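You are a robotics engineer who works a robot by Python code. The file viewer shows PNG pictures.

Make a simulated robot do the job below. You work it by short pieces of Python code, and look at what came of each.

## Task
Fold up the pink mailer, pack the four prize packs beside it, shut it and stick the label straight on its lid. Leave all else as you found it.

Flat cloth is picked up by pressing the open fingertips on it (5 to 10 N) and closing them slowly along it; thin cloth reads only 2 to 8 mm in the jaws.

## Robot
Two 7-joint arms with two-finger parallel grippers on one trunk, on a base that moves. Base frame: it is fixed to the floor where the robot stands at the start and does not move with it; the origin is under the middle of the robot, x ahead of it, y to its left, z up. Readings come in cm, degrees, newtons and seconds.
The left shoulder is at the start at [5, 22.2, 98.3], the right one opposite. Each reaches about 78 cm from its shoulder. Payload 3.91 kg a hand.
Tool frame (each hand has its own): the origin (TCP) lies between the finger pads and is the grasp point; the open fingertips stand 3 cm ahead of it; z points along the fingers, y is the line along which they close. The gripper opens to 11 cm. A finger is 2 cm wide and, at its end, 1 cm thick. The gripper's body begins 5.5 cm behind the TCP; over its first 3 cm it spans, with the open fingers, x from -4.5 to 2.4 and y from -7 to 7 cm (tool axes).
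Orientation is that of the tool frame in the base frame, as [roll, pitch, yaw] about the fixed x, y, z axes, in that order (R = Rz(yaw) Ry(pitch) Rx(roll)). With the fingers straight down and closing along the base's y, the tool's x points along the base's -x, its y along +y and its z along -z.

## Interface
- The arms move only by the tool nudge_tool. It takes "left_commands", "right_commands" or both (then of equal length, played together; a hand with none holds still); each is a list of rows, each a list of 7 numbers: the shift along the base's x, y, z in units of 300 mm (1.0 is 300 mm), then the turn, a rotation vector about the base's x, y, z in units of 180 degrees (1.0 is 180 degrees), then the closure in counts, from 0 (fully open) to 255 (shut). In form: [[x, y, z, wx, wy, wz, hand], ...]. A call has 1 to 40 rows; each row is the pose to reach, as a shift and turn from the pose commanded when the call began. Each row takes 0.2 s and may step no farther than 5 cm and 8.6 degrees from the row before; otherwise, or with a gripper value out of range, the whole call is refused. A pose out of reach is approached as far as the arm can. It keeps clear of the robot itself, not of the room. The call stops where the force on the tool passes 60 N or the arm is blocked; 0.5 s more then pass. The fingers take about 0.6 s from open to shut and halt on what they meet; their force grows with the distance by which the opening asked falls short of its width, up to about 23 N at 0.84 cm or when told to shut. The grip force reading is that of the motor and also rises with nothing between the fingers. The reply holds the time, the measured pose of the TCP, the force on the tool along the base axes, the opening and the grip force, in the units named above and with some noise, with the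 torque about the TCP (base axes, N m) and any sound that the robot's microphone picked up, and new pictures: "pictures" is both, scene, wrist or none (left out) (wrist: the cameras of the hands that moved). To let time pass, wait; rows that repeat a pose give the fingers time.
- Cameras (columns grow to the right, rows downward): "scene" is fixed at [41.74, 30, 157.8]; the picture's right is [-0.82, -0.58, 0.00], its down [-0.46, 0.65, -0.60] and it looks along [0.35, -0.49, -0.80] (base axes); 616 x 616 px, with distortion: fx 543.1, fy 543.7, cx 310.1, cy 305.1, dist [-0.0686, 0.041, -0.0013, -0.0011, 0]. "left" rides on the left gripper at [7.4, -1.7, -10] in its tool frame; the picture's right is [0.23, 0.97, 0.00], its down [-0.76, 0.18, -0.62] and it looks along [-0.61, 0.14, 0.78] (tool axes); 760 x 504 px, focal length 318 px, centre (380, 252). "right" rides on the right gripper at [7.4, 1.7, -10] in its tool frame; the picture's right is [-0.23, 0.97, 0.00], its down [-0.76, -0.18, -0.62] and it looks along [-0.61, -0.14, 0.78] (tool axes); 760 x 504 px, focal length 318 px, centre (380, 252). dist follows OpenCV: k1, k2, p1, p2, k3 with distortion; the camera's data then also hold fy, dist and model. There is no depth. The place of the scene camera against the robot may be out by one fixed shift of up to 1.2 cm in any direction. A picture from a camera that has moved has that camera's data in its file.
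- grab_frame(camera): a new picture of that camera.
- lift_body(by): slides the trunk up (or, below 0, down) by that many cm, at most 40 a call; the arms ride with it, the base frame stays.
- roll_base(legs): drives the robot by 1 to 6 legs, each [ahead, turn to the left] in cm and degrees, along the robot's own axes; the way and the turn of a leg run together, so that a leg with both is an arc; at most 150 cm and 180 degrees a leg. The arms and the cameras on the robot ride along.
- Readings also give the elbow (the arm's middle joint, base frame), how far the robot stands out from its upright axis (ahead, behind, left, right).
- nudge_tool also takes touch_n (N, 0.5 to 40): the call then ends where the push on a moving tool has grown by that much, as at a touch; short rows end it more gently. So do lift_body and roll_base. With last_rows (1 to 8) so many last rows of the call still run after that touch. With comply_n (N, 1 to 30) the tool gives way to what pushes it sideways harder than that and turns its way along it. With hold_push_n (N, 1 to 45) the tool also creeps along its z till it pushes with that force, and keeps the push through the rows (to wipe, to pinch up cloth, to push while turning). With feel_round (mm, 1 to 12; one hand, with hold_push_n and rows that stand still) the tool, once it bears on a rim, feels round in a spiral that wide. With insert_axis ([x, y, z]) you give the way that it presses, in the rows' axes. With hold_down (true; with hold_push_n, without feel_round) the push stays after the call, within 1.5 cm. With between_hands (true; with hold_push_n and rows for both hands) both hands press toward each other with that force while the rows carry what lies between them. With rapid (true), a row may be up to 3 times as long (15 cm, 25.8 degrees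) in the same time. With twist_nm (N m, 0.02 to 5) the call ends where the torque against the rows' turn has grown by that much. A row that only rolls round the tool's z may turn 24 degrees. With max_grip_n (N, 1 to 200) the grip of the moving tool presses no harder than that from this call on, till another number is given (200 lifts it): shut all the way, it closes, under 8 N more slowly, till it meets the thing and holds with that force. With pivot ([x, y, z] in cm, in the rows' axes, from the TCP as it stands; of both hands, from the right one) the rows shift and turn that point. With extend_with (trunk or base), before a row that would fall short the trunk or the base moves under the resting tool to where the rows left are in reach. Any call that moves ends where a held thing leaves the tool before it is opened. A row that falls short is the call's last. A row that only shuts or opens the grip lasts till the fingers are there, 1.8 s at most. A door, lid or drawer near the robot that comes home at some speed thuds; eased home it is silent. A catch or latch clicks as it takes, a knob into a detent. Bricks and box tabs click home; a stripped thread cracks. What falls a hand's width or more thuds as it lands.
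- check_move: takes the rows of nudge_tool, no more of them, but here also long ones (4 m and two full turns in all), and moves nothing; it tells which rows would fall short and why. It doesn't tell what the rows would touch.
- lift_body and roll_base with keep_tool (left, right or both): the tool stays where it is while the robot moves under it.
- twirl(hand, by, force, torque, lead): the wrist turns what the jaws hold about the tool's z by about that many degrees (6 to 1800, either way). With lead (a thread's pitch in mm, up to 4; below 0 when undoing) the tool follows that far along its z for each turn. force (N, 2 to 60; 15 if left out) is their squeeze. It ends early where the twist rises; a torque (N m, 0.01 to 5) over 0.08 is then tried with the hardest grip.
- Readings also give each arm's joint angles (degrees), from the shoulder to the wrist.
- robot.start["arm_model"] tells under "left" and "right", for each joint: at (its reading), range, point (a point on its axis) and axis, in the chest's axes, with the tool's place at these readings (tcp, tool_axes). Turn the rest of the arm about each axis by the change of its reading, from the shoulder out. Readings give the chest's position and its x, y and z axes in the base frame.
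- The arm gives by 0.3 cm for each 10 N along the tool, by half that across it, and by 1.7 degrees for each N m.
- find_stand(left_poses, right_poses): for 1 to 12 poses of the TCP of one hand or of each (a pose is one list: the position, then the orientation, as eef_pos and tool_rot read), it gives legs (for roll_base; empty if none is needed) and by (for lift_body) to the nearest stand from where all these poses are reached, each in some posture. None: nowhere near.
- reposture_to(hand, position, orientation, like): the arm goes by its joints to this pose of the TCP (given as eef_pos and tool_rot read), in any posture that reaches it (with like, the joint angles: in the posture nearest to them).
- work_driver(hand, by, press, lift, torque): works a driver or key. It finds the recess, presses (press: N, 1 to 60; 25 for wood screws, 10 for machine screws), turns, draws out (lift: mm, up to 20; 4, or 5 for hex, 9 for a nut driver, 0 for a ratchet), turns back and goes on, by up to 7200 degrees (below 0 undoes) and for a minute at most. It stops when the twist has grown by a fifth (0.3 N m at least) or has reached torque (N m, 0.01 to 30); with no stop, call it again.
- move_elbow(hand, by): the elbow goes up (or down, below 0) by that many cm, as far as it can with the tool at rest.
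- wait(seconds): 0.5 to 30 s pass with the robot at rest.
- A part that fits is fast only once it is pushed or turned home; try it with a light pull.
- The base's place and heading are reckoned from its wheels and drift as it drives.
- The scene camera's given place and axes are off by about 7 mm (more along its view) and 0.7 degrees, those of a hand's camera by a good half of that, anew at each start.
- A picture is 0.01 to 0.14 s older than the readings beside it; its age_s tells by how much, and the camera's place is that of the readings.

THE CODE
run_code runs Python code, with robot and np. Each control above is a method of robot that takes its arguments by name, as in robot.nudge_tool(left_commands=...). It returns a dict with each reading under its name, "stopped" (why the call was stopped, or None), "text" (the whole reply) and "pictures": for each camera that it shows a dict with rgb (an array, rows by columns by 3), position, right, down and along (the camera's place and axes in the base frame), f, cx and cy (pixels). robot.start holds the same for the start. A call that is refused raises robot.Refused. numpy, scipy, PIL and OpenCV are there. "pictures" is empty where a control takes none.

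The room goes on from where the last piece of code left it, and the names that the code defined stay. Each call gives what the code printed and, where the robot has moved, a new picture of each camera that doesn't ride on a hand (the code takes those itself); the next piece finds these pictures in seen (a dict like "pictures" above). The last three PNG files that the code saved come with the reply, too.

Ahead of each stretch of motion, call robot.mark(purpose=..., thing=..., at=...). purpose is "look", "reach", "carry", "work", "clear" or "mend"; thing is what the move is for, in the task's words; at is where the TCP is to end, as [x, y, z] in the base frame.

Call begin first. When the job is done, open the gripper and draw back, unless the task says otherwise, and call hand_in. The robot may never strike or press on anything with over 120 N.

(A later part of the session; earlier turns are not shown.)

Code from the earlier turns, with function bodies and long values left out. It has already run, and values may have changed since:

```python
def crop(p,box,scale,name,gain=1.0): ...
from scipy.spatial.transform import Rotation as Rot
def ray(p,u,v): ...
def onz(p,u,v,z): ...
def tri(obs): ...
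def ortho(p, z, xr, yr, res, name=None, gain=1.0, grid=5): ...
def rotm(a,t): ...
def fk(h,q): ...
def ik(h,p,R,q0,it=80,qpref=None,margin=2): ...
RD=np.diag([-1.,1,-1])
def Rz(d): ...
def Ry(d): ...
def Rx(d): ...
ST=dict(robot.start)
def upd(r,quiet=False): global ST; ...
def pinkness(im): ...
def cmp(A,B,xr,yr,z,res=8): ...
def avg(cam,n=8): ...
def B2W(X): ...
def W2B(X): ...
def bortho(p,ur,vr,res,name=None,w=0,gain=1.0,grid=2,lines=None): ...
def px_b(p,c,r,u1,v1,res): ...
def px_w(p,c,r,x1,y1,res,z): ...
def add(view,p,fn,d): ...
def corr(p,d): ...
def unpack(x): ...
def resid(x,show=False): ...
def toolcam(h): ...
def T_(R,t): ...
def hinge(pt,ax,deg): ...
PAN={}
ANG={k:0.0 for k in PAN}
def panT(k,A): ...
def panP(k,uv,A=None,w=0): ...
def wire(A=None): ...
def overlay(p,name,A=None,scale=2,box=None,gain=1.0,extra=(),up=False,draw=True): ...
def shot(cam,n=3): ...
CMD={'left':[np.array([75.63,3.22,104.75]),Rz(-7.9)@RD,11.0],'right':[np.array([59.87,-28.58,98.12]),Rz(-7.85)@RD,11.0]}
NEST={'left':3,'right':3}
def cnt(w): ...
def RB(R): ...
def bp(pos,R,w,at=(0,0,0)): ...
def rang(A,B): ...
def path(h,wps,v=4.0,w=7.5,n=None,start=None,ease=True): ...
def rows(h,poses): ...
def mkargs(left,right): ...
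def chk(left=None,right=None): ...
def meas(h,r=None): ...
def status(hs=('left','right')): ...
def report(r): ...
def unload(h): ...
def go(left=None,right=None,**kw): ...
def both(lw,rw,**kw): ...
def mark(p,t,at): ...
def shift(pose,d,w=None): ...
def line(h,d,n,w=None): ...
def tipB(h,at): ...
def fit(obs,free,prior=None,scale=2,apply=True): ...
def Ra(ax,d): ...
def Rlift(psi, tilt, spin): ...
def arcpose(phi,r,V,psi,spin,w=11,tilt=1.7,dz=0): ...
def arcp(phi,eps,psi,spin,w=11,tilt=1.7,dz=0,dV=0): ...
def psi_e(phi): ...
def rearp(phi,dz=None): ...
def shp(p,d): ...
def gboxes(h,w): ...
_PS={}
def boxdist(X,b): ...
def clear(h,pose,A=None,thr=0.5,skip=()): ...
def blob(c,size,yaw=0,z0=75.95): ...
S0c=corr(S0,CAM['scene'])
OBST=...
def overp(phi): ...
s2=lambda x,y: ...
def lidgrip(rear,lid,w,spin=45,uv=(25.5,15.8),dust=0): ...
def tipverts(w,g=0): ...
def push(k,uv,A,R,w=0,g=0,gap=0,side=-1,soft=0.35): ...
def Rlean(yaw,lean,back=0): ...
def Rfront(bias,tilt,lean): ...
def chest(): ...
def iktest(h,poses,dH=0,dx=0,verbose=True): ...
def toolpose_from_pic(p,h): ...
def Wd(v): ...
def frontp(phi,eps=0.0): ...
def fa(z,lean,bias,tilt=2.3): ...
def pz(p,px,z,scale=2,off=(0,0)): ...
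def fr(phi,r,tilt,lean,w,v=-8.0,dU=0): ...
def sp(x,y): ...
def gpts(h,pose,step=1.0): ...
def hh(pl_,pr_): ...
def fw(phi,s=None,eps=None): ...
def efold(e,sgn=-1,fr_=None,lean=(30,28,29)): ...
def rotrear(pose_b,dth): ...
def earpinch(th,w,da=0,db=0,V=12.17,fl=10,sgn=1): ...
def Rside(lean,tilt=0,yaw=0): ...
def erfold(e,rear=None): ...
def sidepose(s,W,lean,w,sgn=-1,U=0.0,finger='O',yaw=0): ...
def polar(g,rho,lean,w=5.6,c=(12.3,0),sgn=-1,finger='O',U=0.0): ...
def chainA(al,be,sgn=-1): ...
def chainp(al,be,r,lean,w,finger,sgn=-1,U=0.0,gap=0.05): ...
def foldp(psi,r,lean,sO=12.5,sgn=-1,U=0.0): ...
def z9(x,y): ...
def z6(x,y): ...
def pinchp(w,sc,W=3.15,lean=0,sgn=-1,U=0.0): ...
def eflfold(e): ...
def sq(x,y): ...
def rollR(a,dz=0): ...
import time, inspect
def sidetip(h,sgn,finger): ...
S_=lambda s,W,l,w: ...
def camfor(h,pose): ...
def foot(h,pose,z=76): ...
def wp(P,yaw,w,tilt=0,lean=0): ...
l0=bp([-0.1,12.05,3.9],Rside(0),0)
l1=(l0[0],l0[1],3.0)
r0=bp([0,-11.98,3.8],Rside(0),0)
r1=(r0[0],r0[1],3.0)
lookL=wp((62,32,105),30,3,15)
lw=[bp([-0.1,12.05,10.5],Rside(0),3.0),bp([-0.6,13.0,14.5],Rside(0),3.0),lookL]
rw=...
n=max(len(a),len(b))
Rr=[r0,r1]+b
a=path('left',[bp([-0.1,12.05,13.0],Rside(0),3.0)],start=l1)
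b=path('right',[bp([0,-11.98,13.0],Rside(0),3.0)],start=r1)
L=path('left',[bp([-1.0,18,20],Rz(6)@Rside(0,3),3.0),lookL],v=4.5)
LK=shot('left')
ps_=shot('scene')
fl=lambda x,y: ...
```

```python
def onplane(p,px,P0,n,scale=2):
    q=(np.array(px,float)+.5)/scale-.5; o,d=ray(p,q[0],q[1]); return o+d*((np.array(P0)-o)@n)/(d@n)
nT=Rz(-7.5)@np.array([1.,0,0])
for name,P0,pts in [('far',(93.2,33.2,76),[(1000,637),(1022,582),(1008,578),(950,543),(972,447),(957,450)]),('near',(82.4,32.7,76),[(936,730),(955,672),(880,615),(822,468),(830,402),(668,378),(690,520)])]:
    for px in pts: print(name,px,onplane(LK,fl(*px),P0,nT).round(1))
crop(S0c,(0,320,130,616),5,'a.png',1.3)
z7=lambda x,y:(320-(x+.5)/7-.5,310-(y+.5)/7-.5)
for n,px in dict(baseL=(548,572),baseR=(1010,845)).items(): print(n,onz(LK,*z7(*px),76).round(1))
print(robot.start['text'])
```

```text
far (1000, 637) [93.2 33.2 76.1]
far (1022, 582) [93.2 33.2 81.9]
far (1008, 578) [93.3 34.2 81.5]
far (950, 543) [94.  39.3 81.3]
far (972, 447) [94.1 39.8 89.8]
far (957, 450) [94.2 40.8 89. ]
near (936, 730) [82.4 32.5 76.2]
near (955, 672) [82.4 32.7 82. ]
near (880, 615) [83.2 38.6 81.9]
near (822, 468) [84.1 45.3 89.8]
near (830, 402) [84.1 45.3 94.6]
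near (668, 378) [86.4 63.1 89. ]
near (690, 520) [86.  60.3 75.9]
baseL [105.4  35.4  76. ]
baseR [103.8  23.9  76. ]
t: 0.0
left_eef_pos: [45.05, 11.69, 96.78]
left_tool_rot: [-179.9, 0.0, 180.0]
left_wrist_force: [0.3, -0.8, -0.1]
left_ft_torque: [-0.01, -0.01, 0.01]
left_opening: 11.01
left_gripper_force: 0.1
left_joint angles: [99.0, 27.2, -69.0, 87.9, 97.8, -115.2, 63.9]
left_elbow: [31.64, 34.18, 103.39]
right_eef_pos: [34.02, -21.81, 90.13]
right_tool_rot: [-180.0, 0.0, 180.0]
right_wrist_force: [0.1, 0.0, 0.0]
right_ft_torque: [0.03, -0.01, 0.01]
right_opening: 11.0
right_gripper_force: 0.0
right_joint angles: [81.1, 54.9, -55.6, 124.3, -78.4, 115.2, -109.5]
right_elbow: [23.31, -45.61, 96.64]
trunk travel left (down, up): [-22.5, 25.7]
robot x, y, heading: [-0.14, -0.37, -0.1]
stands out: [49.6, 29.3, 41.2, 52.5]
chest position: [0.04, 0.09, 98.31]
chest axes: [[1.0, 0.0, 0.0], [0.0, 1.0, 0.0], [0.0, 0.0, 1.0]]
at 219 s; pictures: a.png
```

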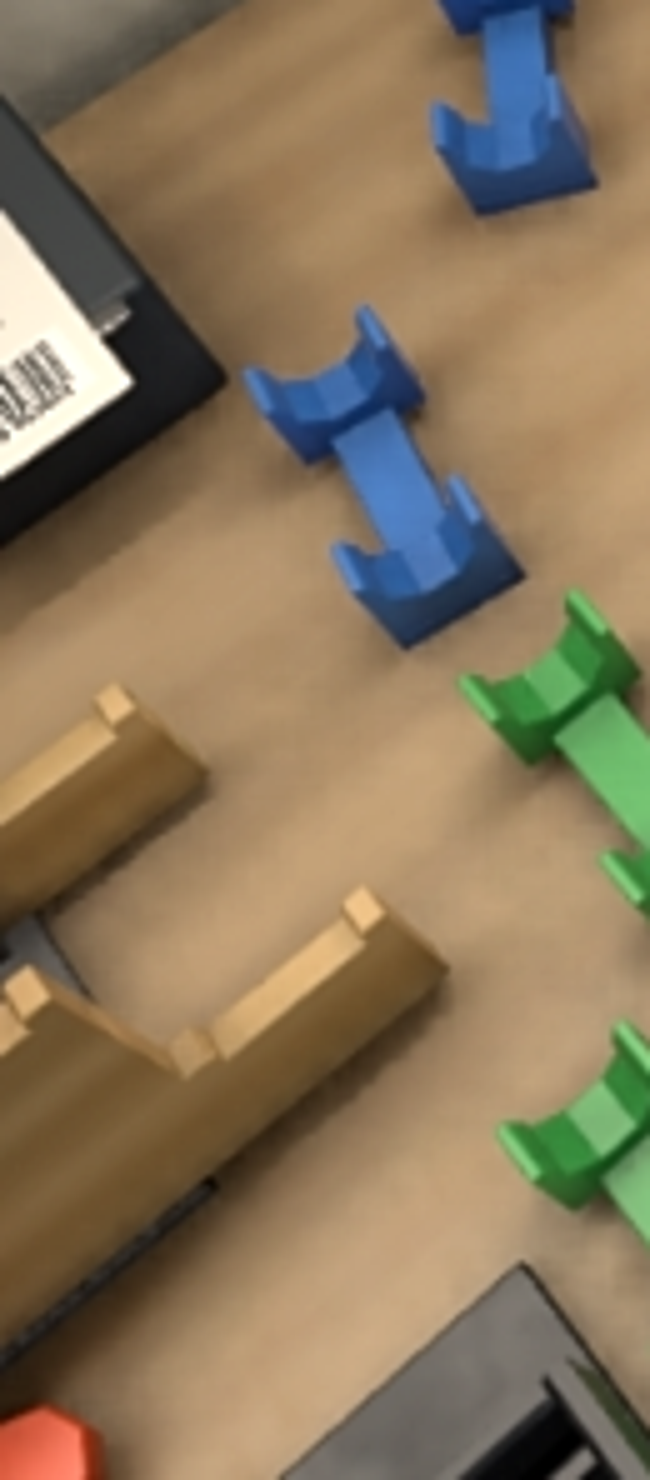

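```python
s5=lambda x,y:((x+.5)/5-.5,(y+.5)/5-.5+320)
print('label corner',tri([(S0c,*s5(132,382)),(LK,*z7(992,620))]))
print('disp top corner',tri([(S0c,*s5(137,288)),(LK,*z7(1158,612))]))
print('disp base corner',onz(S0c,*s5(226,378),76))
print('bar end',tri([(S0c,*s5(126,315)),(LK,*z7(1100,602))]))
print('wood far',tri([(S0c,*s5(113,705)),(LK,*z7(497,662))]))
for z in (83.5,84):
  print(z,[onz(LK,*z7(*p_),z).round(1).tolist() for p_ in [(992,620),(643,433),(882,270),(1205,420)]])
  print(z,'disp',[onz(LK,*z7(*p_),z).round(1).tolist() for p_ in [(1158,612),(640,350),(853,213),(1337,432)]])
print('purple',[onz(LK,*z7(*p_),77.8).round(1).tolist() for p_ in [(490,375),(318,350),(350,252),(478,268)]],onz(LK,*z7(480,402),76).round(1))
def pose6(q): return [*np.round(q[0],1).tolist(),*Rot.from_matrix(q[1]).as_euler('xyz',degrees=True).round(1).tolist()]
for yaw,tilt in [(22,0),(22,20),(22,35),(22,45),(22,55)]:
    q=wp((111,43,79),yaw,9,tilt)
    t=robot.find_stand(left_poses=[pose6(q)]); print(yaw,tilt,t['text'])
```

```text
label corner (array([101.72516748,  26.31720178,  82.58620017]), [0.07, 0.07])
disp top corner (array([104.35535923,  23.96760312,  82.7460239 ]), [0.07, 0.07])
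disp base corner [104.37310459  23.74525223  76.        ]
bar end (array([103.798912  ,  24.87766664,  82.75118047]), [0.01, 0.01])
wood far (array([93.65056791, 33.35754132, 81.9505673 ]), [0.09, 0.09])
83.5 [[100.3, 26.4, 83.5], [101.3, 33.9, 83.5], [112.8, 32.3, 83.5], [111.6, 24.8, 83.5]]
83.5 disp [[103.1, 24.0, 83.5], [104.6, 35.3, 83.5], [115.2, 33.8, 83.5], [113.4, 22.5, 83.5]]
84 [[99.5, 26.4, 84.0], [100.5, 33.8, 84.0], [111.8, 32.2, 84.0], [110.7, 24.9, 84.0]]
84 disp [[102.3, 24.0, 84.0], [103.7, 35.1, 84.0], [114.1, 33.6, 84.0], [112.4, 22.6, 84.0]]
purple [[109.9, 39.6, 77.8], [107.5, 43.5, 77.8], [112.9, 45.3, 77.8], [115.0, 42.2, 77.8]] [111.3  40.   76. ]
22 0 legs: [[0.0, 80.5], [45.62, 0.0], [0.0, -140.5]]
by: -30.0
22 20 legs: [[0.0, 80.5], [45.62, 0.0], [0.0, -140.5]]
by: -30.0
22 35 legs: [[0.0, 78.7], [38.24, 0.0], [0.0, -108.7]]
by: -30.0
22 45 legs: [[0.0, 63.4], [16.77, 0.0], [0.0, -93.4]]
by: -30.0
22 55 legs: [[0.0, 63.4], [16.77, 0.0], [0.0, -93.4]]
by: -30.0
at 219 s; pictures: scene
```

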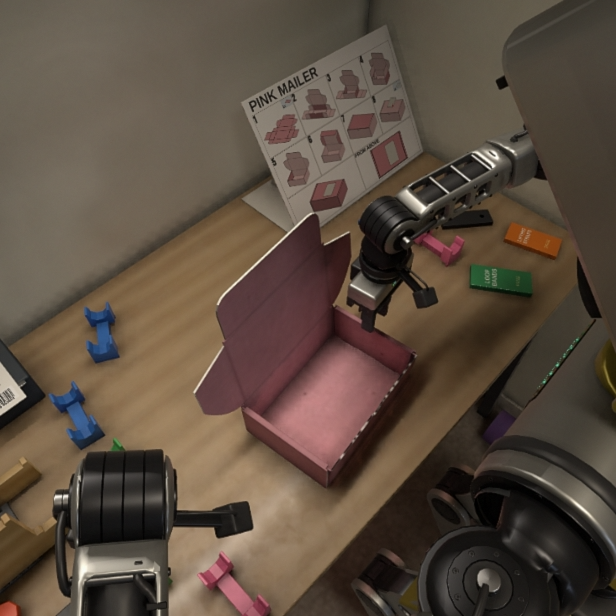

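```python
TO=np.array([37.1,-66.7,0]); TR=Rz(-8)
def W2T(p): return (np.array(p,float)-TO)@TR
def T2W(p): return np.array(p,float)@TR.T+TO
def stand_of(t):
    x,y,h=ST['robot x, y, heading']
    for a,b in t['legs']:
        if abs(b)<1e-6: x+=a*np.cos(np.radians(h)); y+=a*np.sin(np.radians(h))
        else:
            Rr_=a/np.radians(b); x+=Rr_*(np.sin(np.radians(h+b))-np.sin(np.radians(h))); y-=Rr_*(np.cos(np.radians(h+b))-np.cos(np.radians(h))); h+=b
    return W2T([x,y,0])[:2].round(1),round(h+8,1),t['by']
for d,z in [(50,79),(58,79),(62,79),(66,79),(70,79),(80,79),(58,100),(66,100),(75,100),(66,110)]:
    q=wp(T2W([d,118,z]),22,9,0)
    t=robot.find_stand(left_poses=[pose6(q)])
    print(d,z,stand_of(t) if t.get('legs') is not None else t['text'])
```

```text
50 79 (array([-12.3, 100.2]), -29.9, -30.0)
58 79 (array([-12.3, 107.7]), -59.9, -30.0)
62 79 (array([-12.3, 107.7]), -59.9, -30.0)
66 79 legs: None
by: None
70 79 legs: None
by: None
80 79 legs: None
by: None
58 100 legs: None
by: None
66 100 legs: None
by: None
75 100 legs: None
by: None
66 110 legs: None
by: None
at 219 s; pictures: scene
```

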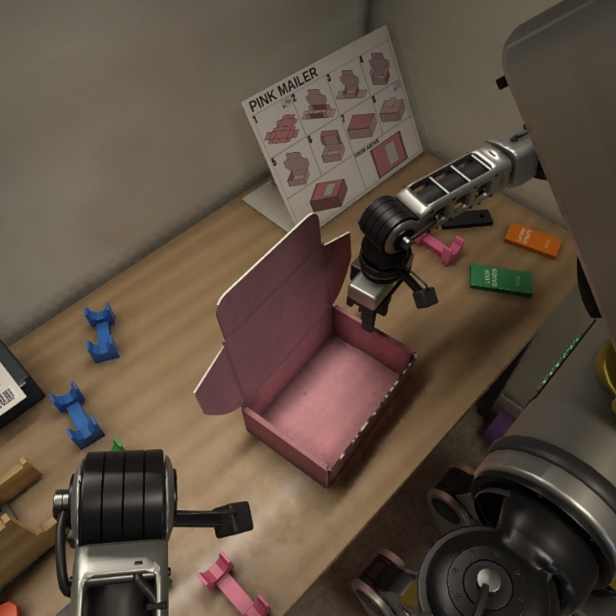

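```python
t0=time.time()
for z in (79,86,93,100,110):
    for d in (36,42,46,50,54,58):
        q=wp(T2W([d,100,z]),0,9,0)
        t=robot.find_stand(left_poses=[pose6(q)])
        print(z,d,stand_of(t) if t.get('legs') is not None else None)
print(time.time()-t0)
```

```text
79 36 (array([-12.2,  62.7]), 0.1, -10.0)
79 42 (array([-12.2,  70.2]), -14.9, -30.0)
79 46 (array([-12.2,  70.2]), -29.9, -30.0)
79 50 (array([-12.2,  77.7]), -29.9, -30.0)
79 54 (array([-12.2,  77.7]), -29.9, -30.0)
79 58 (array([-12.2,  70.2]), -59.9, -30.0)
86 36 (array([-12.2,  62.7]), 0.1, -10.0)
86 42 (array([-19.7,  77.7]), -29.9, -10.0)
86 46 (array([-12.2,  77.7]), -29.9, -30.0)
86 50 (array([-12.2,  77.7]), -29.9, -30.0)
86 54 (array([-12.2,  77.7]), -29.9, -30.0)
86 58 (array([-12.3, 107.7]), -59.9, -30.0)
93 36 (array([-12.2,  62.7]), 0.1, -10.0)
93 42 (array([-19.7,  77.7]), -29.9, -10.0)
93 46 (array([-19.7,  77.7]), -29.9, -10.0)
93 50 (array([-19.8, 100.2]), -89.9, -10.0)
93 54 (array([-19.8, 100.2]), -89.9, -10.0)
93 58 (array([-12.3, 115.2]), -89.9, -30.0)
100 36 (array([-12.2,  70.2]), 0.1, -10.0)
100 42 (array([-19.7,  77.7]), -29.9, -10.0)
100 46 (array([-19.7,  77.7]), -29.9, -10.0)
100 50 (array([-19.8, 100.2]), -89.9, -10.0)
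100 54 (array([-19.8, 100.2]), -89.9, -10.0)
100 58 None
110 36 (array([-19.7,  77.7]), -29.9, -10.0)
110 42 (array([-19.7,  77.7]), -29.9, -10.0)
110 46 (array([-19.7,  77.7]), -29.9, -10.0)
110 50 (array([-19.8, 100.2]), -89.9, -10.0)
110 54 None
110 58 None
13.94017481803894
at 219 s; pictures: scene
```

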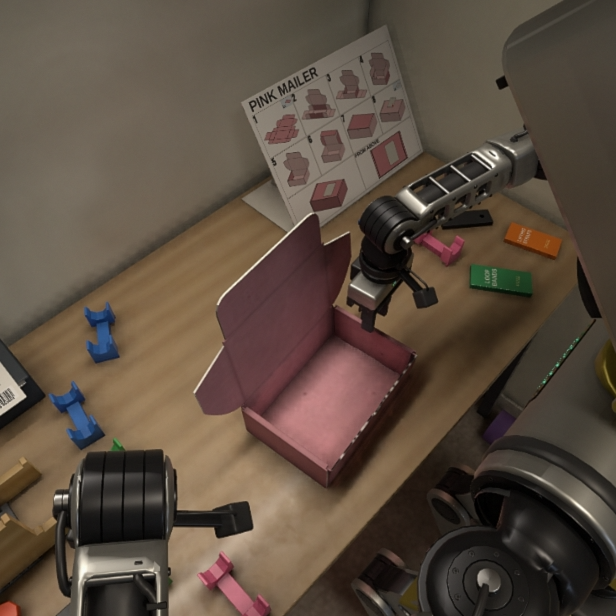

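```python
def okrows(left=None,right=None):
    t=robot.check_move(**mkargs(left,right))['text']; return 'ok' if 'every row' in t else t[t.find('row'):t.find(';')+22]
for name,P,yaws in [('green',(51.5,-45.3),(24,20)),('orange',(50.3,-59.0),(6,0)),('blue',(78.4,-44.7),(-2,-8))]:
    for yaw in yaws:
        for tilt in (-25,-12,0,12,25):
            Rr=path('right',[wp((58,-28,91),yaw*0.3-3,6,tilt*0.4),wp((*P,86),yaw-5,9,tilt),wp((*P,79.6),yaw,9,tilt)])
            print(name,yaw,tilt,okrows(right=Rr))
t=robot.find_stand(right_poses=[pose6(wp(T2W([54,100,97]),0,9,0))]); print(stand_of(t) if t.get('legs') is not None else None)
```

```text
green 24 -25 ok
green 24 -12 row 11 (row 11: joint 3, 7 at its end (1 is at the shoulder); short by 2.4 cm and 
green 24 0 row 10, 11, 12 (row 10: joint 7 at its end (1 is at the shoulder); short by 2.1 cm and 
green 24 12 ok
green 24 25 ok
green 20 -25 ok
green 20 -12 ok
green 20 0 ok
green 20 12 ok
green 20 25 ok
orange 6 -25 row 11, 12, 13, 14, 15, 16 (row 11: joint 7 at its end (1 is at the shoulder); short by 2.5 cm and 
orange 6 -12 row 11, 12, 13, 14, 15, 16 (row 11: joint 7 at its end (1 is at the shoulder); short by 2.5 cm and 
orange 6 0 row 11, 12, 13, 14, 15, 16 (row 11: joint 7 at its end (1 is at the shoulder); short by 2.7 cm and 
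orange 6 12 row 11, 12, 13, 14, 15, 16 (row 11: joint 7 at its end (1 is at the shoulder); short by 3.0 cm and 
orange 6 25 row 11, 12, 13, 14, 15, 16 (row 11: joint 7 at its end (1 is at the shoulder); short by 3.3 cm and 
orange 0 -25 row 11, 12, 13, 14, 15, 16 (row 11: joint 7 at its end (1 is at the shoulder); short by 0.7 cm and 
orange 0 -12 row 12, 13, 14, 15, 16 (row 12: joint 7 at its end (1 is at the shoulder); short by 2.9 cm and 
orange 0 0 row 12, 13, 14, 15, 16 (row 12: joint 7 at its end (1 is at the shoulder); short by 2.8 cm and 
orange 0 12 row 12, 13, 14, 15, 16 (row 12: joint 7 at its end (1 is at the shoulder); short by 2.8 cm and 
orange 0 25 row 12, 13, 14, 15, 16 (row 12: joint 7 at its end (1 is at the shoulder); short by 2.5 cm and 
blue -2 -25 row 11, 12, 13, 14, 15 (row 11: joint 7 at its end (1 is at the shoulder); short by 3.1 cm and 
blue -2 -12 row 12, 13, 14, 15 (row 12: joint 7 at its end (1 is at the shoulder); short by 2.2 cm and 
blue -2 0 row 14, 15 (row 14: joint 7 at its end (1 is at the shoulder); short by 2.3 cm and 
blue -2 12 ok
blue -2 25 ok
blue -8 -25 row 11, 12, 13, 14, 15 (row 11: joint 7 at its end (1 is at the shoulder); short by 2.2 cm and 
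blue -8 -12 row 12, 13, 14, 15 (row 12: joint 7 at its end (1 is at the shoulder); short by 1.0 cm and 
blue -8 0 ok
blue -8 12 ok
blue -8 25 ok
(array([-19.8,  92.7]), 90.1, -10.0)
at 219 s; pictures: scene
```

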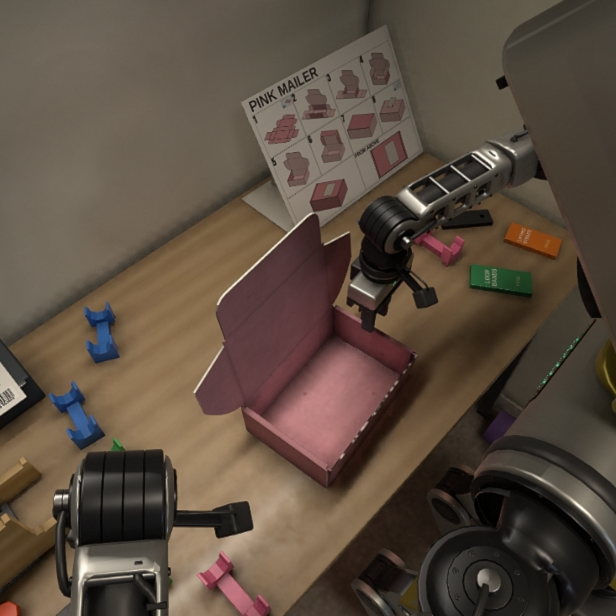

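```python
Rr=path('right',[wp((57.5,-29,90),5,6,5),wp((50.6,-45.3,85.5),20,9,12)],v=4.5)
for q in Rr: print(W2B(q[0]).round(1),clear('right',q))
if chk(right=Rr):
    mark('reach','green prize pack',(51.5,-45.3,79.6))
    r=go(right=Rr); print(ST['right_elbow'])
    pr=shot('right'); overlay(pr,'a.png',draw=False,gain=1.2)
```

```text
[ -0.9 -13.7  13.4] 
[ -2.5 -17.   13.7] 
[ -4.3 -20.8  13.9] 
[ -6.  -24.6  13.9] 
[ -7.7 -28.4  13.6] 
[ -9.3 -32.2  12.8] 
[-10.9 -36.   11.5] 
[-12.1 -39.2  10.2] 
[-12.8 -40.9   9.4] 
check: every row is in reach
t 224.2 stopped: None | chest [26.51, -1.8, 116.0] | ["right joints allow a turn about the tool's z of: [340.0, -80.0]", 'stops so far: 2, the hardest at 74 N']
left B [-1.79 36.49 28.78] err [-0.12  0.   -0.07] [ 0.2  0.1 -0. ] F [-0.8 -1.  -0.7] T [0.01 0.01 0.04] open 3.0 0.0 q [80, 96, -63, 134, 88, -98, 75]
right B [-13.02 -40.93   9.42] err [-0.16 -0.04  0.  ] [-0.1 -0.3 -0.2] F [-0.4 -0.2  0.2] T [-0.01  0.01  0.03] open 9.02 0.1 q [-26, 125, -27, 124, -92, 15, -171]
[33.83, -50.47, 129.7]
at 224 s; pictures: scene, a.png
```

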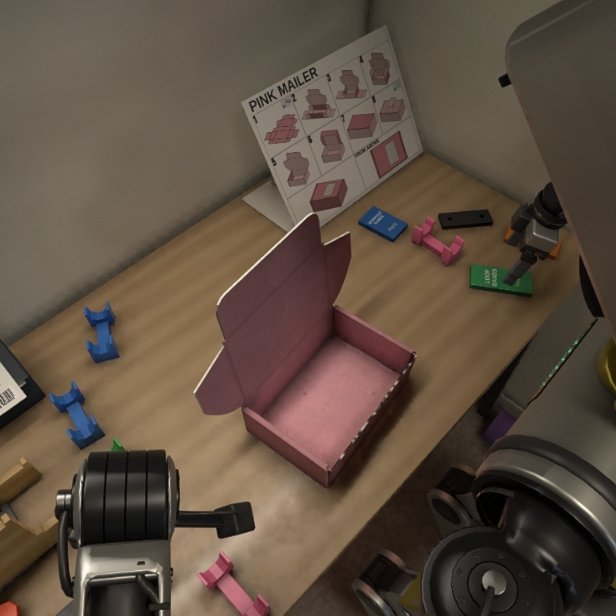

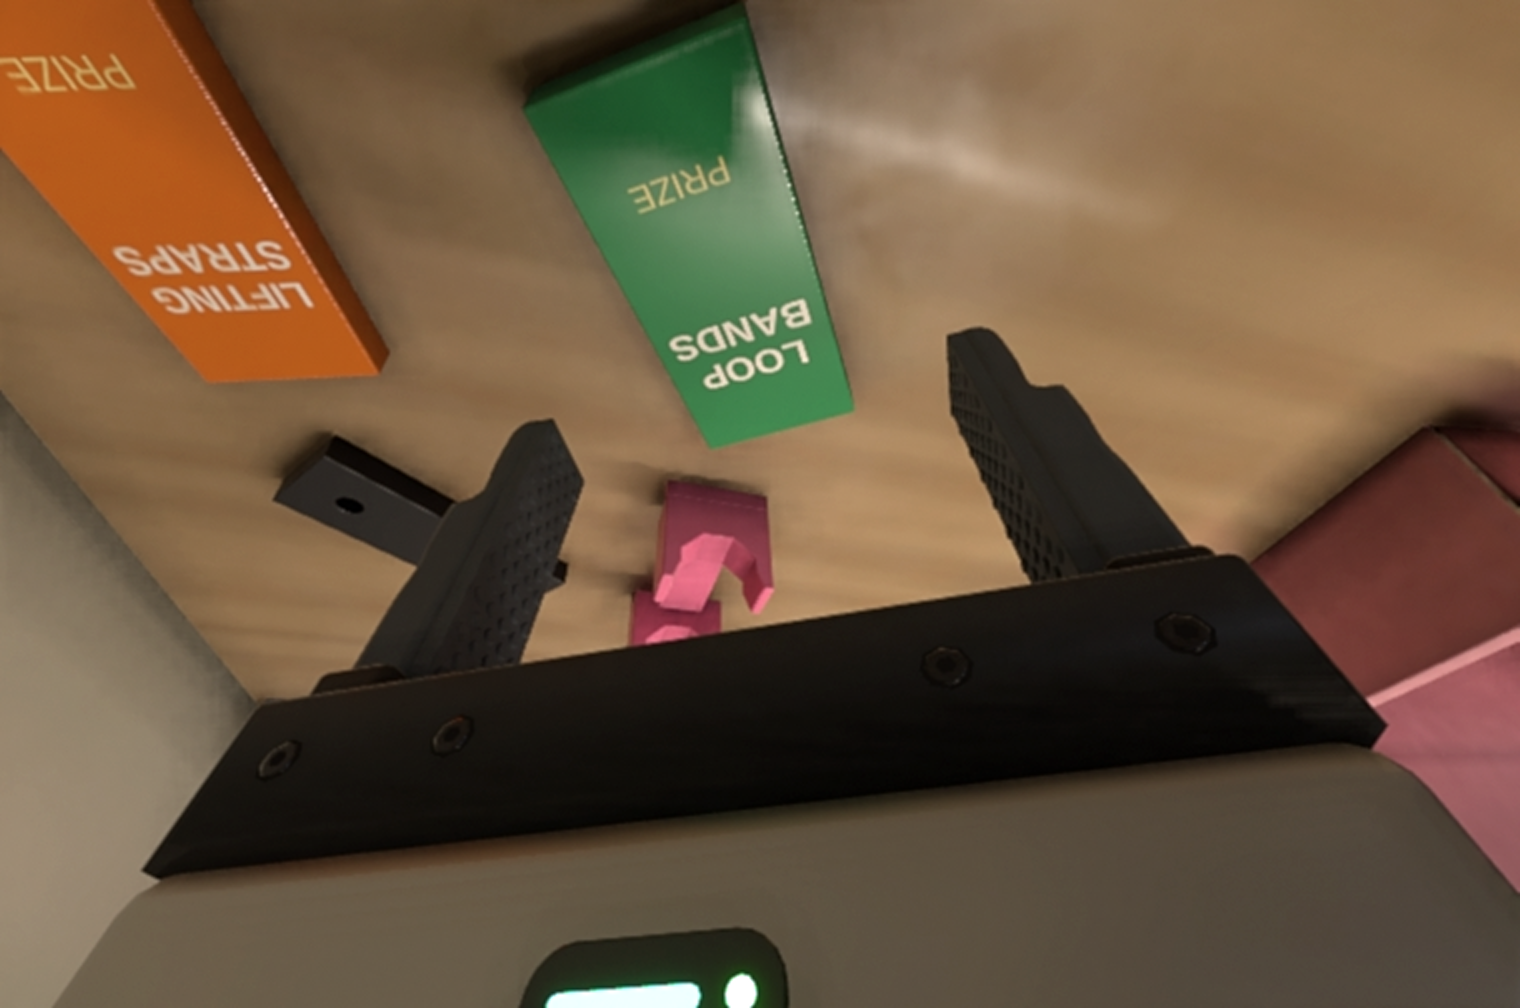

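```python
PRg=pr
h2=lambda x,y:((x+.5)/2-.5,(y+.5)/2-.5)
sc5=lambda x,y:((x+.5)/5-.5+330,(y+.5)/5-.5+130)
for n,a,b in [('G far right',(712,449),(706,670)),('G far left',(853,410),(700,765)),('G near right',(526,107),(1010,712)),('G near left',(747,16),(1013,812)),('O far right',(208,381),(910,462)),('O far left',(381,374),(871,539))]:
    print(n,tri([(pr,*h2(*a)),(S0c,*sc5(*b))]))
for z in (77.8,):
    G=np.array([pz(pr,p_,z) for p_ in [(712,449),(853,410),(747,16),(526,107)]]); print(G.round(2),G.mean(0))
    d=(G[0]+G[1]-G[2]-G[3])/2; print('yaw',np.degrees(np.arctan2(d[1],d[0])),np.linalg.norm(d),np.linalg.norm(G[0]-G[1]),np.linalg.norm(G[2]-G[3]))
print([pz(pr,p_,78.0).round(2) for p_ in [(208,381),(381,374),(0,150),(150,0)]],pz(pr,(388,352),76).round(2))
```

```text
G far right (array([ 57.98383327, -45.59295135,  77.02420469]), [0.07, 0.07])
G far left (array([ 55.85863866, -40.84119765,  77.01235703]), [0.22, 0.22])
G near right (array([ 47.03806844, -50.45482257,  77.39876293]), [0.03, 0.03])
G near left (array([ 44.9078548 , -45.72000766,  77.36217141]), [0.1, 0.1])
O far right (array([ 56.04237856, -61.49725843,  77.15458393]), [0.07, 0.07])
O far left (array([ 55.52699812, -56.34317051,  76.97023403]), [0.12, 0.12])
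[[ 57.11 -45.61  77.8 ]
 [ 54.91 -41.07  77.8 ]
 [ 44.71 -45.73  77.8 ]
 [ 46.86 -50.35  77.8 ]] [ 50.89844163 -45.6881697   77.8       ]
yaw 24.67153011921526 11.257034070767183 5.050673578633776 5.0970484208002835
[array([ 55.22, -60.65,  78.  ]), array([ 54.52, -55.62,  78.  ]), array([ 48.88, -61.68,  78.  ]), array([ 45.7, -57. ,  78. ])] [ 55.29 -56.27  76.  ]
at 224 s; pictures: none, as the robot has not moved
```

```python
G=np.array([pz(pr,p_,77.25) for p_ in [(712,449),(853,410),(747,16),(526,107)]]); cG=G.mean(0); print(cG)
def tp(P,yaw,w,tilt=0,lean=0):
    "world pose with the finger tips' middle at P"
    R=Rz(yaw)@Rx(lean)@Ry(-tilt)@RD; return (np.array(P,float)-3*R[:,2],R,w)
g0=tp((cG[0],cG[1],78.6),24.3,7.6,12); g1=tp((cG[0],cG[1],76.45),24.3,7.2,12)
Rr=path('right',[g0,g1],v=2.5)
print(len(Rr),[clear('right',q,skip=('packG',)) for q in Rr])
if chk(right=Rr):
    mark('reach','green prize pack',g1[0])
    r=go(right=Rr)
    c=tuple(CMD['right']); r=go(right=[(c[0],c[1],3.5)],max_grip_n=14)
    pr=shot('right',1); overlay(pr,'a.png',draw=False,gain=1.2,scale=1)
```

```text
[ 51.23797719 -45.65527246  77.25      ]
4 ['', '', '', 'f+/table:0.3 f-/table:0.3']
check: every row is in reach
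t 225.7 stopped: None | chest [26.52, -1.82, 116.04] | ["right joints allow a turn about the tool's z of: [350.0, -70.0]", 'stops so far: 2, the hardest at 74 N']
left B [-1.77 36.48 28.76] err [-0.1  -0.01 -0.09] [ 0.2  0.1 -0. ] F [ 0.4  0.3 -0.1] T [0.01 0.02 0.02] open 3.0 0.1 q [80, 96, -63, 134, 88, -98, 75]
right B [-12.73 -41.54   3.3 ] err [ 0.01 -0.04 -0.  ] [ 0.2 -0.   0. ] F [ 0.4 -0.1 -0.2] T [-0.04 -0.01  0.02] open 7.22 0.0 q [-45, 118, -14, 115, -103, 14, -168]
t 226.7 stopped: None | chest [26.52, -1.82, 116.04] | ["right joints allow a turn about the tool's z of: [350.0, -70.0]", 'stops so far: 2, the hardest at 74 N']
left B [-1.77 36.49 28.77] err [-0.1   0.   -0.08] [ 0.2  0.1 -0. ] F [-0.7  0.8 -0.7] T [-0.01 -0.02 -0.01] open 3.0 0.0 q [80, 96, -63, 134, 88, -98, 75]
right B [-12.72 -41.55   3.3 ] err [ 0.02 -0.04 -0.  ] [ 0.2 -0.   0. ] F [0.4 0.1 0.6] T [-0.    0.03  0.04] open 5.45 12.5 q [-45, 118, -14, 115, -103, 14, -169]
at 227 s; pictures: scene, a.png
```

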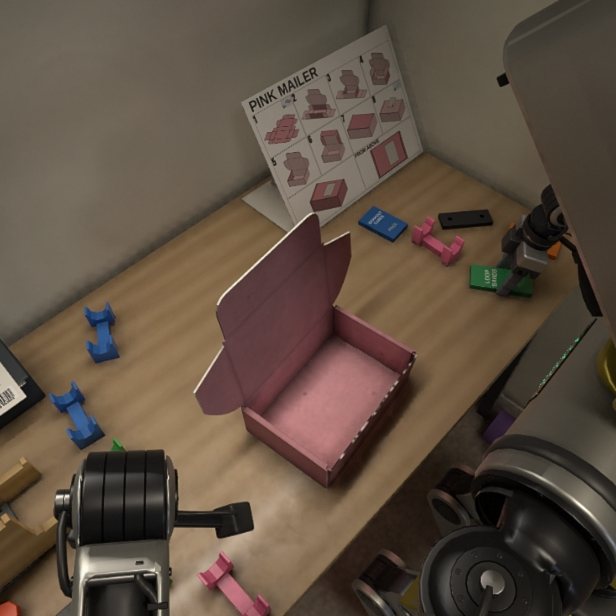

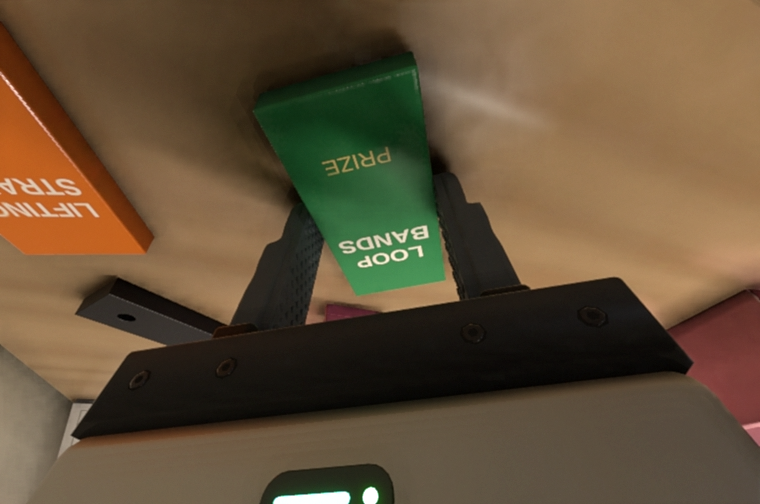

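```python
def btp(P,w,tilt=0,yaw=0): return bp(P,Rz(yaw)@Ry(-tilt)@RD,w,at=(0,0,3))
gw=3.5
Rr=path('right',[tp((51.6,-44.8,80.5),21,gw,12),tp((56.5,-31,86.5),10,gw,12),btp((-0.5,-13,11.2),gw,12),btp((0.8,-4.6,9.3),gw,12),btp((0.9,-4.0,5.0),gw,12),btp((0.9,-4.0,1.5),gw,12)],v=4.3)
def packclear(q,half=(5.9,2.8),dz=(-0.5,1.0),tilt=12):
    p,R,w=q; tip=p+3*R[:,2]; Rp=R@RD.T@Ry(tilt) if False else R@(Ry(-tilt)@RD).T
    pts=np.array([[a,b,c] for a in np.linspace(-half[0],half[0],9) for b in np.linspace(-half[1],half[1],5) for c in dz])@Rp.T+tip
    out=[]
    X={k:B2W(panP(k,_PS[k],None,w=-0.075)) for k in PAN if k!='base'}; X.update({k:v for k,v in OBST.items() if not k.startswith('pack')})
    for k,v in X.items():
        d=boxdist((v-tip)@Rp,((-half[0],half[0]),(-half[1],half[1]),dz)).min()
        if d<1.0: out.append(f'{k}:{d:.1f}')
    return ' '.join(out)
for q in Rr: print(W2B(q[0]+3*q[1][:,2]).round(1),clear('right',(q[0],q[1],5.5),skip=('packG',)),'|',packclear(q))
if chk(right=Rr):
    mark('carry','green prize pack',btp((0.9,-4.0,0.7),gw,12)[0])
    r=go(right=Rr); print(ST['right_elbow'])
    if not r['stopped']:
        r=go(right=line('right',(0,0,-1.2),3),touch_n=3); print(tipB('right',(0,0,3)))
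    pr=shot('right',1); overlay(pr,'a.png',gain=1.2,scale=1.5)
```

```text
[-12.1 -41.    2.4]  | 
[-11.6 -39.9   5.1]  | 
[-10.7 -37.1   7.3]  | 
[ -9.4 -33.1   9. ]  | 
[ -7.8 -28.9  10.1]  | 
[ -6.3 -25.1  10.6]  | 
[ -4.3 -21.4  10.9]  | 
[ -2.3 -17.8  11.1]  | 
[ -0.8 -14.   11.2]  | 
[ 0.1 -9.7 10.9]  | 
[ 0.7 -5.4  9.9]  | 
[ 0.9 -4.1  7.1]  | 
[ 0.9 -4.   3.4]  | 
[ 0.9 -4.   1.5]  | 
check: right hand would fall short: row 9, 10, 11, 12, 13, 14 (row 9: joint 1, 2 at its end (1 is at the shoulder); short by 1.6 cm and 1.0 degrees; another posture of the arm reaches the last pose; with extend_with the robot looks for a place from which the rows are in reach)
at 227 s; pictures: scene
```

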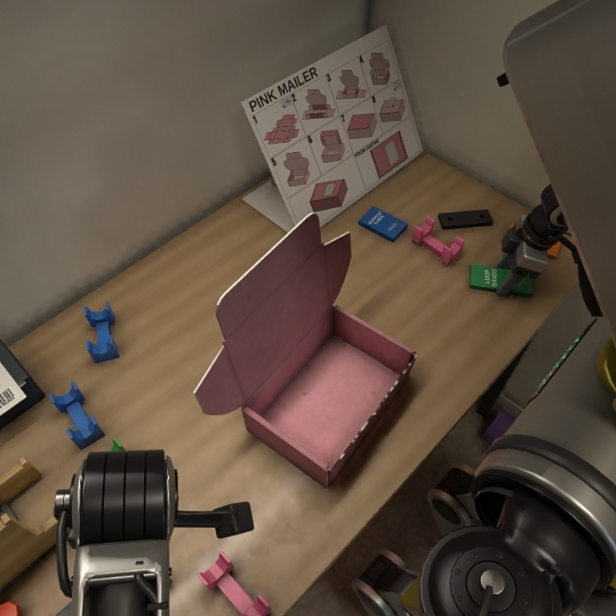

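```python
ends=[btp((0.8,-4.6,9.3),gw,12),btp((0.9,-4.0,5.0),gw,12),btp((0.9,-4.0,1.5),gw,12)]
for name,mid in [('a',[tp((52.5,-44.8,81),20,gw,12),tp((62,-36,87),0,gw,12),btp((0.5,-14,11.2),gw,12)]),
                 ('b',[tp((52.5,-44.8,82),20,gw,12),tp((60,-38,93),5,gw,20),btp((0.5,-14,16),gw,18)]),
                 ('c',[tp((52,-44.8,82),20,gw,12),tp((54,-34,93),5,gw,5),btp((-1,-14,16),gw,5)]),
                 ('d',[tp((52,-44.8,82),18,gw,12),tp((58,-36,88),-20,gw,12),btp((-1,-16,12),gw,12,-15)])]:
    Rr=path('right',mid+ends,v=4.3); print(name,len(Rr),okrows(right=Rr))
cp,cR=chest()
q0=ik('right',cR.T@(tp((52,-44,86),15,gw,12)[0]-cp),cR.T@tp((52,-44,86),15,gw,12)[1],np.array(ST['right_joint angles']))[0]
qe=btp((-0.5,-5,12),gw,12)
for like in ([79,34,-92,110,-102,86,-110],[30,50,-40,110,-90,60,-110],[0,70,-20,110,-70,50,-100]):
    q1=ik('right',cR.T@(qe[0]-cp),cR.T@qe[1],np.array(like,float),qpref=like)[0]; print(q0.round(),q1.round())
    for s in np.linspace(0,1,7):
        pp,RR,pts,ax=fk('right',q0+(q1-q0)*s); print('  ',W2B(cR@(pp+3*RR[:,2])+cp).round(1),round(float(np.degrees(np.arccos(-RR[2,2]))),0),(cR@pts[3]+cp).round())
```

```text
a 15 row 10, 11, 12, 13, 14, 15 (row 10: joint 1, 2 at its end (1 is at the shoulder); short by 2.4 cm and 
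b 16 row 11, 12, 13, 14, 15, 16 (row 11: joint 1, 2 at its end (1 is at the shoulder); short by 0.6 cm and 
c 16 row 11, 12, 13, 14, 15, 16 (row 11: joint 1, 2 at its end (1 is at the shoulder); short by 1.7 cm and 
d 18 row 13, 14, 15, 16, 17, 18 (row 13: joint 1, 2 at its end (1 is at the shoulder); short by 3.7 cm and 
[ -21.  130.  -26.  128.  -86.   18. -168.] [  79.   23.  -93.  117. -114.   88.  -93.]
   [-11.4 -39.6   9.9] 12.0 [ 34. -49. 132.]
   [-12.7 -39.2   7.6] 15.0 [ 27. -53. 126.]
   [-11.5 -33.5   4.6] 20.0 [ 26. -54. 117.]
   [ -8.5 -24.7   3.5] 25.0 [ 30. -53. 109.]
   [ -5.4 -15.8   4.9] 24.0 [ 38. -50. 105.]
   [-3.  -8.9  7.9] 16.0 [ 47. -45. 105.]
   [-0.5 -5.  12. ] 12.0 [ 55. -38. 111.]
[ -21.  130.  -26.  128.  -86.   18. -168.] [  61.   21.  -74.  117. -125.  103. -102.]
   [-11.4 -39.6   9.9] 12.0 [ 34. -49. 132.]
   [-13.2 -39.1   7.1] 12.0 [ 28. -53. 126.]
   [-12.8 -34.5   3.8] 15.0 [ 26. -54. 117.]
   [-10.3 -27.2   2. ] 18.0 [ 29. -53. 108.]
   [ -6.7 -19.    2.8] 17.0 [ 36. -50. 102.]
   [ -3.2 -11.4   6.3] 11.0 [ 44. -44. 100.]
   [-0.5 -5.  12. ] 12.0 [ 52. -37. 103.]
[ -21.  130.  -26.  128.  -86.   18. -168.] [  58.   20.  -71.  117. -127.  106. -104.]
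   [-11.4 -39.6   9.9] 12.0 [ 34. -49. 132.]
   [-13.3 -39.1   7. ] 12.0 [ 28. -53. 126.]
   [-13.  -34.6   3.6] 14.0 [ 26. -54. 116.]
   [-10.5 -27.4   1.7] 17.0 [ 29. -53. 108.]
   [ -6.8 -19.3   2.5] 16.0 [ 35. -50. 101.]
   [ -3.2 -11.7   6. ] 10.0 [ 44. -44.  99.]
   [-0.5 -5.  12. ] 12.0 [ 52. -36. 101.]
at 227 s; pictures: scene
```

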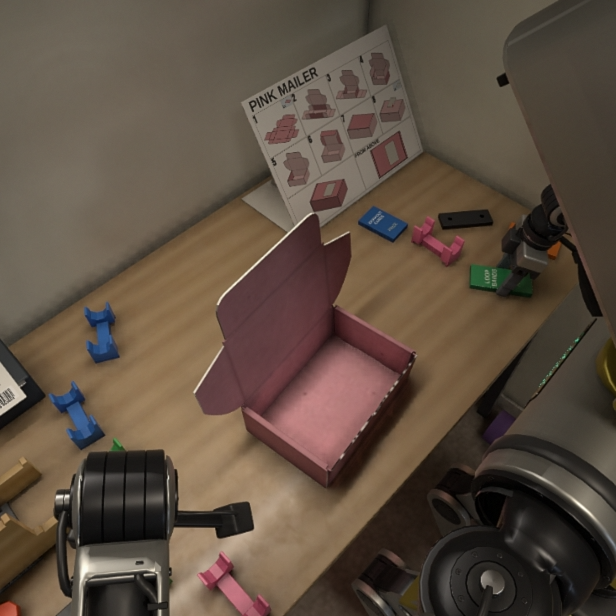

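```python
def ikw(h,pose,like,pref=False):
    cp,cR=chest(); return ik(h,cR.T@(pose[0]-cp),cR.T@pose[1],np.array(like,float),qpref=like if pref else None)
def jpath(h,q0,q1,w,n=11):
    cp,cR=chest(); out=[]
    for s in np.linspace(0,1,n):
        pp,RR,pts,ax=fk(h,q0+(q1-q0)*s); out.append(((cR@pp+cp,cR@RR,w),cR@pts[3]+cp))
    return out
res=[]
for sP,sy in [((52,-44,86),10),((52,-43,88),5),((54,-40,88),5),((55,-36,88),0),((53,-44,84),10)]:
    st=tp(sP,sy,gw,12); q0,e0,_,_=ikw('right',st,ST['right_joint angles'])
    for eP in [(-4,-13,14),(-6,-20,13),(-2,-8,14),(-8,-26,12)]:
        en=btp(eP,gw,12)
        for like in ([79,34,-92,110,-102,86,-110],[100,40,-110,110,-90,70,-120],[120,45,-125,115,-85,55,-125]):
            q1,e1,_,_=ikw('right',en,like,True)
            if e0>0.1 or e1>0.1: continue
            P=jpath('right',q0,q1,gw); z=np.array([p[0][0][2] for p in P]); tl=max(np.degrees(np.arccos(-p[0][1][2,2])) for p in P)
            res.append((round(min(z[0],z[-1])-z.min(),1),round(tl),sP,eP,q0.round().astype(int).tolist(),q1.round().astype(int).tolist()))
for x in sorted(res)[:25]: print(x)
```

```text
(np.float64(0.3), 13, (53, -44, 84), (-8, -26, 12), [-25, 123, -20, 125, -98, 23, -153], [78, 74, -94, 139, -114, 77, -119])
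(np.float64(0.6), 17, (53, -44, 84), (-8, -26, 12), [-25, 123, -20, 125, -98, 23, -153], [99, 72, -117, 139, -113, 71, -117])
(np.float64(1.0), 34, (55, -36, 88), (-4, -13, 14), [-31, 117, 5, 136, -106, 46, -124], [114, 32, -125, 131, -102, 60, -89])
(np.float64(1.1), 13, (55, -36, 88), (-8, -26, 12), [-31, 117, 5, 136, -106, 46, -124], [78, 74, -94, 139, -114, 77, -119])
(np.float64(1.1), 23, (53, -44, 84), (-8, -26, 12), [-25, 123, -20, 125, -98, 23, -153], [119, 67, -138, 139, -112, 63, -113])
(np.float64(1.2), 27, (55, -36, 88), (-6, -20, 13), [-31, 117, 5, 136, -106, 46, -124], [116, 50, -132, 137, -108, 61, -99])
(np.float64(1.3), 16, (53, -44, 84), (-6, -20, 13), [-25, 123, -20, 125, -98, 23, -153], [79, 59, -92, 137, -113, 83, -108])
(np.float64(1.3), 16, (55, -36, 88), (-8, -26, 12), [-31, 117, 5, 136, -106, 46, -124], [99, 72, -117, 139, -113, 71, -117])
(np.float64(1.3), 38, (55, -36, 88), (-2, -8, 14), [-31, 117, 5, 136, -106, 46, -124], [113, 21, -122, 123, -97, 59, -86])
(np.float64(1.4), 20, (55, -36, 88), (-6, -20, 13), [-31, 117, 5, 136, -106, 46, -124], [100, 56, -114, 137, -110, 72, -103])
(np.float64(1.4), 22, (53, -44, 84), (-6, -20, 13), [-25, 123, -20, 125, -98, 23, -153], [100, 56, -114, 137, -110, 72, -103])
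(np.float64(1.5), 14, (52, -44, 86), (-8, -26, 12), [-20, 128, -26, 128, -92, 20, -157], [78, 74, -94, 139, -114, 77, -119])
(np.float64(1.5), 15, (55, -36, 88), (-6, -20, 13), [-31, 117, 5, 136, -106, 46, -124], [79, 59, -92, 137, -113, 83, -108])
(np.float64(1.5), 26, (55, -36, 88), (-4, -13, 14), [-31, 117, 5, 136, -106, 46, -124], [100, 39, -110, 131, -106, 73, -92])
(np.float64(1.5), 29, (53, -44, 84), (-6, -20, 13), [-25, 123, -20, 125, -98, 23, -153], [116, 50, -132, 137, -108, 61, -99])
(np.float64(1.6), 20, (55, -36, 88), (-8, -26, 12), [-31, 117, 5, 136, -106, 46, -124], [119, 67, -138, 139, -112, 63, -113])
(np.float64(1.7), 36, (53, -44, 84), (-4, -13, 14), [-25, 123, -20, 125, -98, 23, -153], [114, 32, -125, 131, -102, 60, -89])
(np.float64(1.8), 13, (54, -40, 88), (-8, -26, 12), [-20, 124, -14, 133, -98, 33, -140], [78, 74, -94, 139, -114, 77, -119])
(np.float64(1.9), 18, (52, -44, 86), (-8, -26, 12), [-20, 128, -26, 128, -92, 20, -157], [99, 72, -117, 139, -113, 71, -117])
(np.float64(1.9), 35, (54, -40, 88), (-4, -13, 14), [-20, 124, -14, 133, -98, 33, -140], [114, 32, -125, 131, -102, 60, -89])
(np.float64(2.0), 28, (53, -44, 84), (-4, -13, 14), [-25, 123, -20, 125, -98, 23, -153], [100, 39, -110, 131, -106, 73, -92])
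(np.float64(2.1), 29, (54, -40, 88), (-6, -20, 13), [-20, 124, -14, 133, -98, 33, -140], [116, 50, -132, 137, -108, 61, -99])
(np.float64(2.2), 17, (54, -40, 88), (-8, -26, 12), [-20, 124, -14, 133, -98, 33, -140], [99, 72, -117, 139, -113, 71, -117])
(np.float64(2.2), 18, (55, -36, 88), (-4, -13, 14), [-31, 117, 5, 136, -106, 46, -124], [81, 41, -91, 131, -112, 88, -97])
(np.float64(2.2), 30, (55, -36, 88), (-2, -8, 14), [-31, 117, 5, 136, -106, 46, -124], [99, 27, -109, 123, -103, 73, -89])
at 227 s; pictures: none, as the robot has not moved
```

```python
def repost(h,pose,like):
    o=pose6(pose); r=robot.reposture_to(hand=h,position=o[:3],orientation=o[3:],like=[float(x) for x in like]); report(r)
    CMD[h]=[unload(h),meas(h)[1],CMD[h][2]]; NEST[h]=1; status(); return r
Rr=path('right',[tp((51.6,-45.2,80),21,gw,12),tp((53,-44,84.5),10,gw,12)],v=3.5)
if chk(right=Rr):
    mark('carry','green prize pack',btp((0.9,-4.0,0.7),gw,12)[0])
    r=go(right=Rr)
    en=btp((-6,-20,13),gw,12); q1=ikw('right',en,[79,34,-92,110,-102,86,-110],True)[0]
    P=jpath('right',np.array(ST['right_joint angles']),q1,gw); print([W2B(p[0][0]+3*p[0][1][:,2]).round(1).tolist() for p in P])
    if not r['stopped'] and ST['right_opening']>5 and min(p[0][0][2] for p in P)>84:
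        r=repost('right',en,q1); print(ST['right_elbow'])
    pr=shot('right',1); overlay(pr,'a.png',gain=1.2,scale=1.5)
```

```text
check: every row is in reach
t 228.0 stopped: None | chest [26.56, -1.88, 115.96] | ["right joints allow a turn about the tool's z of: [330.0, -90.0]", 'stops so far: 2, the hardest at 74 N']
left B [-1.76 36.48 28.76] err [-0.09 -0.01 -0.09] [ 0.2  0.1 -0. ] F [ 0.  -0.8 -0.6] T [-0.02  0.01  0.02] open 3.0 0.1 q [80, 96, -63, 134, 88, -98, 75]
right B [-10.98 -39.78  11.48] err [ 0.04 -0.08  0.11] [-0.1  0.2 -0.1] F [ 1.   0.2 -0.4] T [0.01 0.01 0.02] open 5.44 13.0 q [-27, 130, -22, 126, -94, 17, -153]
[[-10.5, -39.7, 8.6], [-12.0, -40.8, 8.8], [-13.2, -40.2, 8.4], [-13.5, -38.3, 7.7], [-13.2, -35.4, 7.0], [-12.3, -31.9, 6.8], [-11.1, -28.4, 7.1], [-9.8, -25.1, 8.0], [-8.6, -22.5, 9.3], [-7.3, -20.8, 11.0], [-6.0, -20.0, 13.0]]
t 231.8 stopped: None | chest [26.5, -1.88, 115.85] | ['stops so far: 2, the hardest at 74 N']
left B [-1.78 36.49 28.77] err [-0.11  0.   -0.08] [ 0.2  0.1 -0. ] F [ 0.5 -0.1  0.2] T [0.06 0.01 0.02] open 3.0 0.1 q [80, 96, -63, 134, 88, -98, 75]
right B [ -6.59 -19.9   15.86] err [0. 0. 0.] [0. 0. 0.] F [0.4 0.1 0.1] T [-0.02 -0.02  0.03] open 5.44 12.6 q [77, 59, -89, 137, -114, 84, -108]
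[41.58, -50.8, 111.98]
at 232 s; pictures: scene, a.png
```

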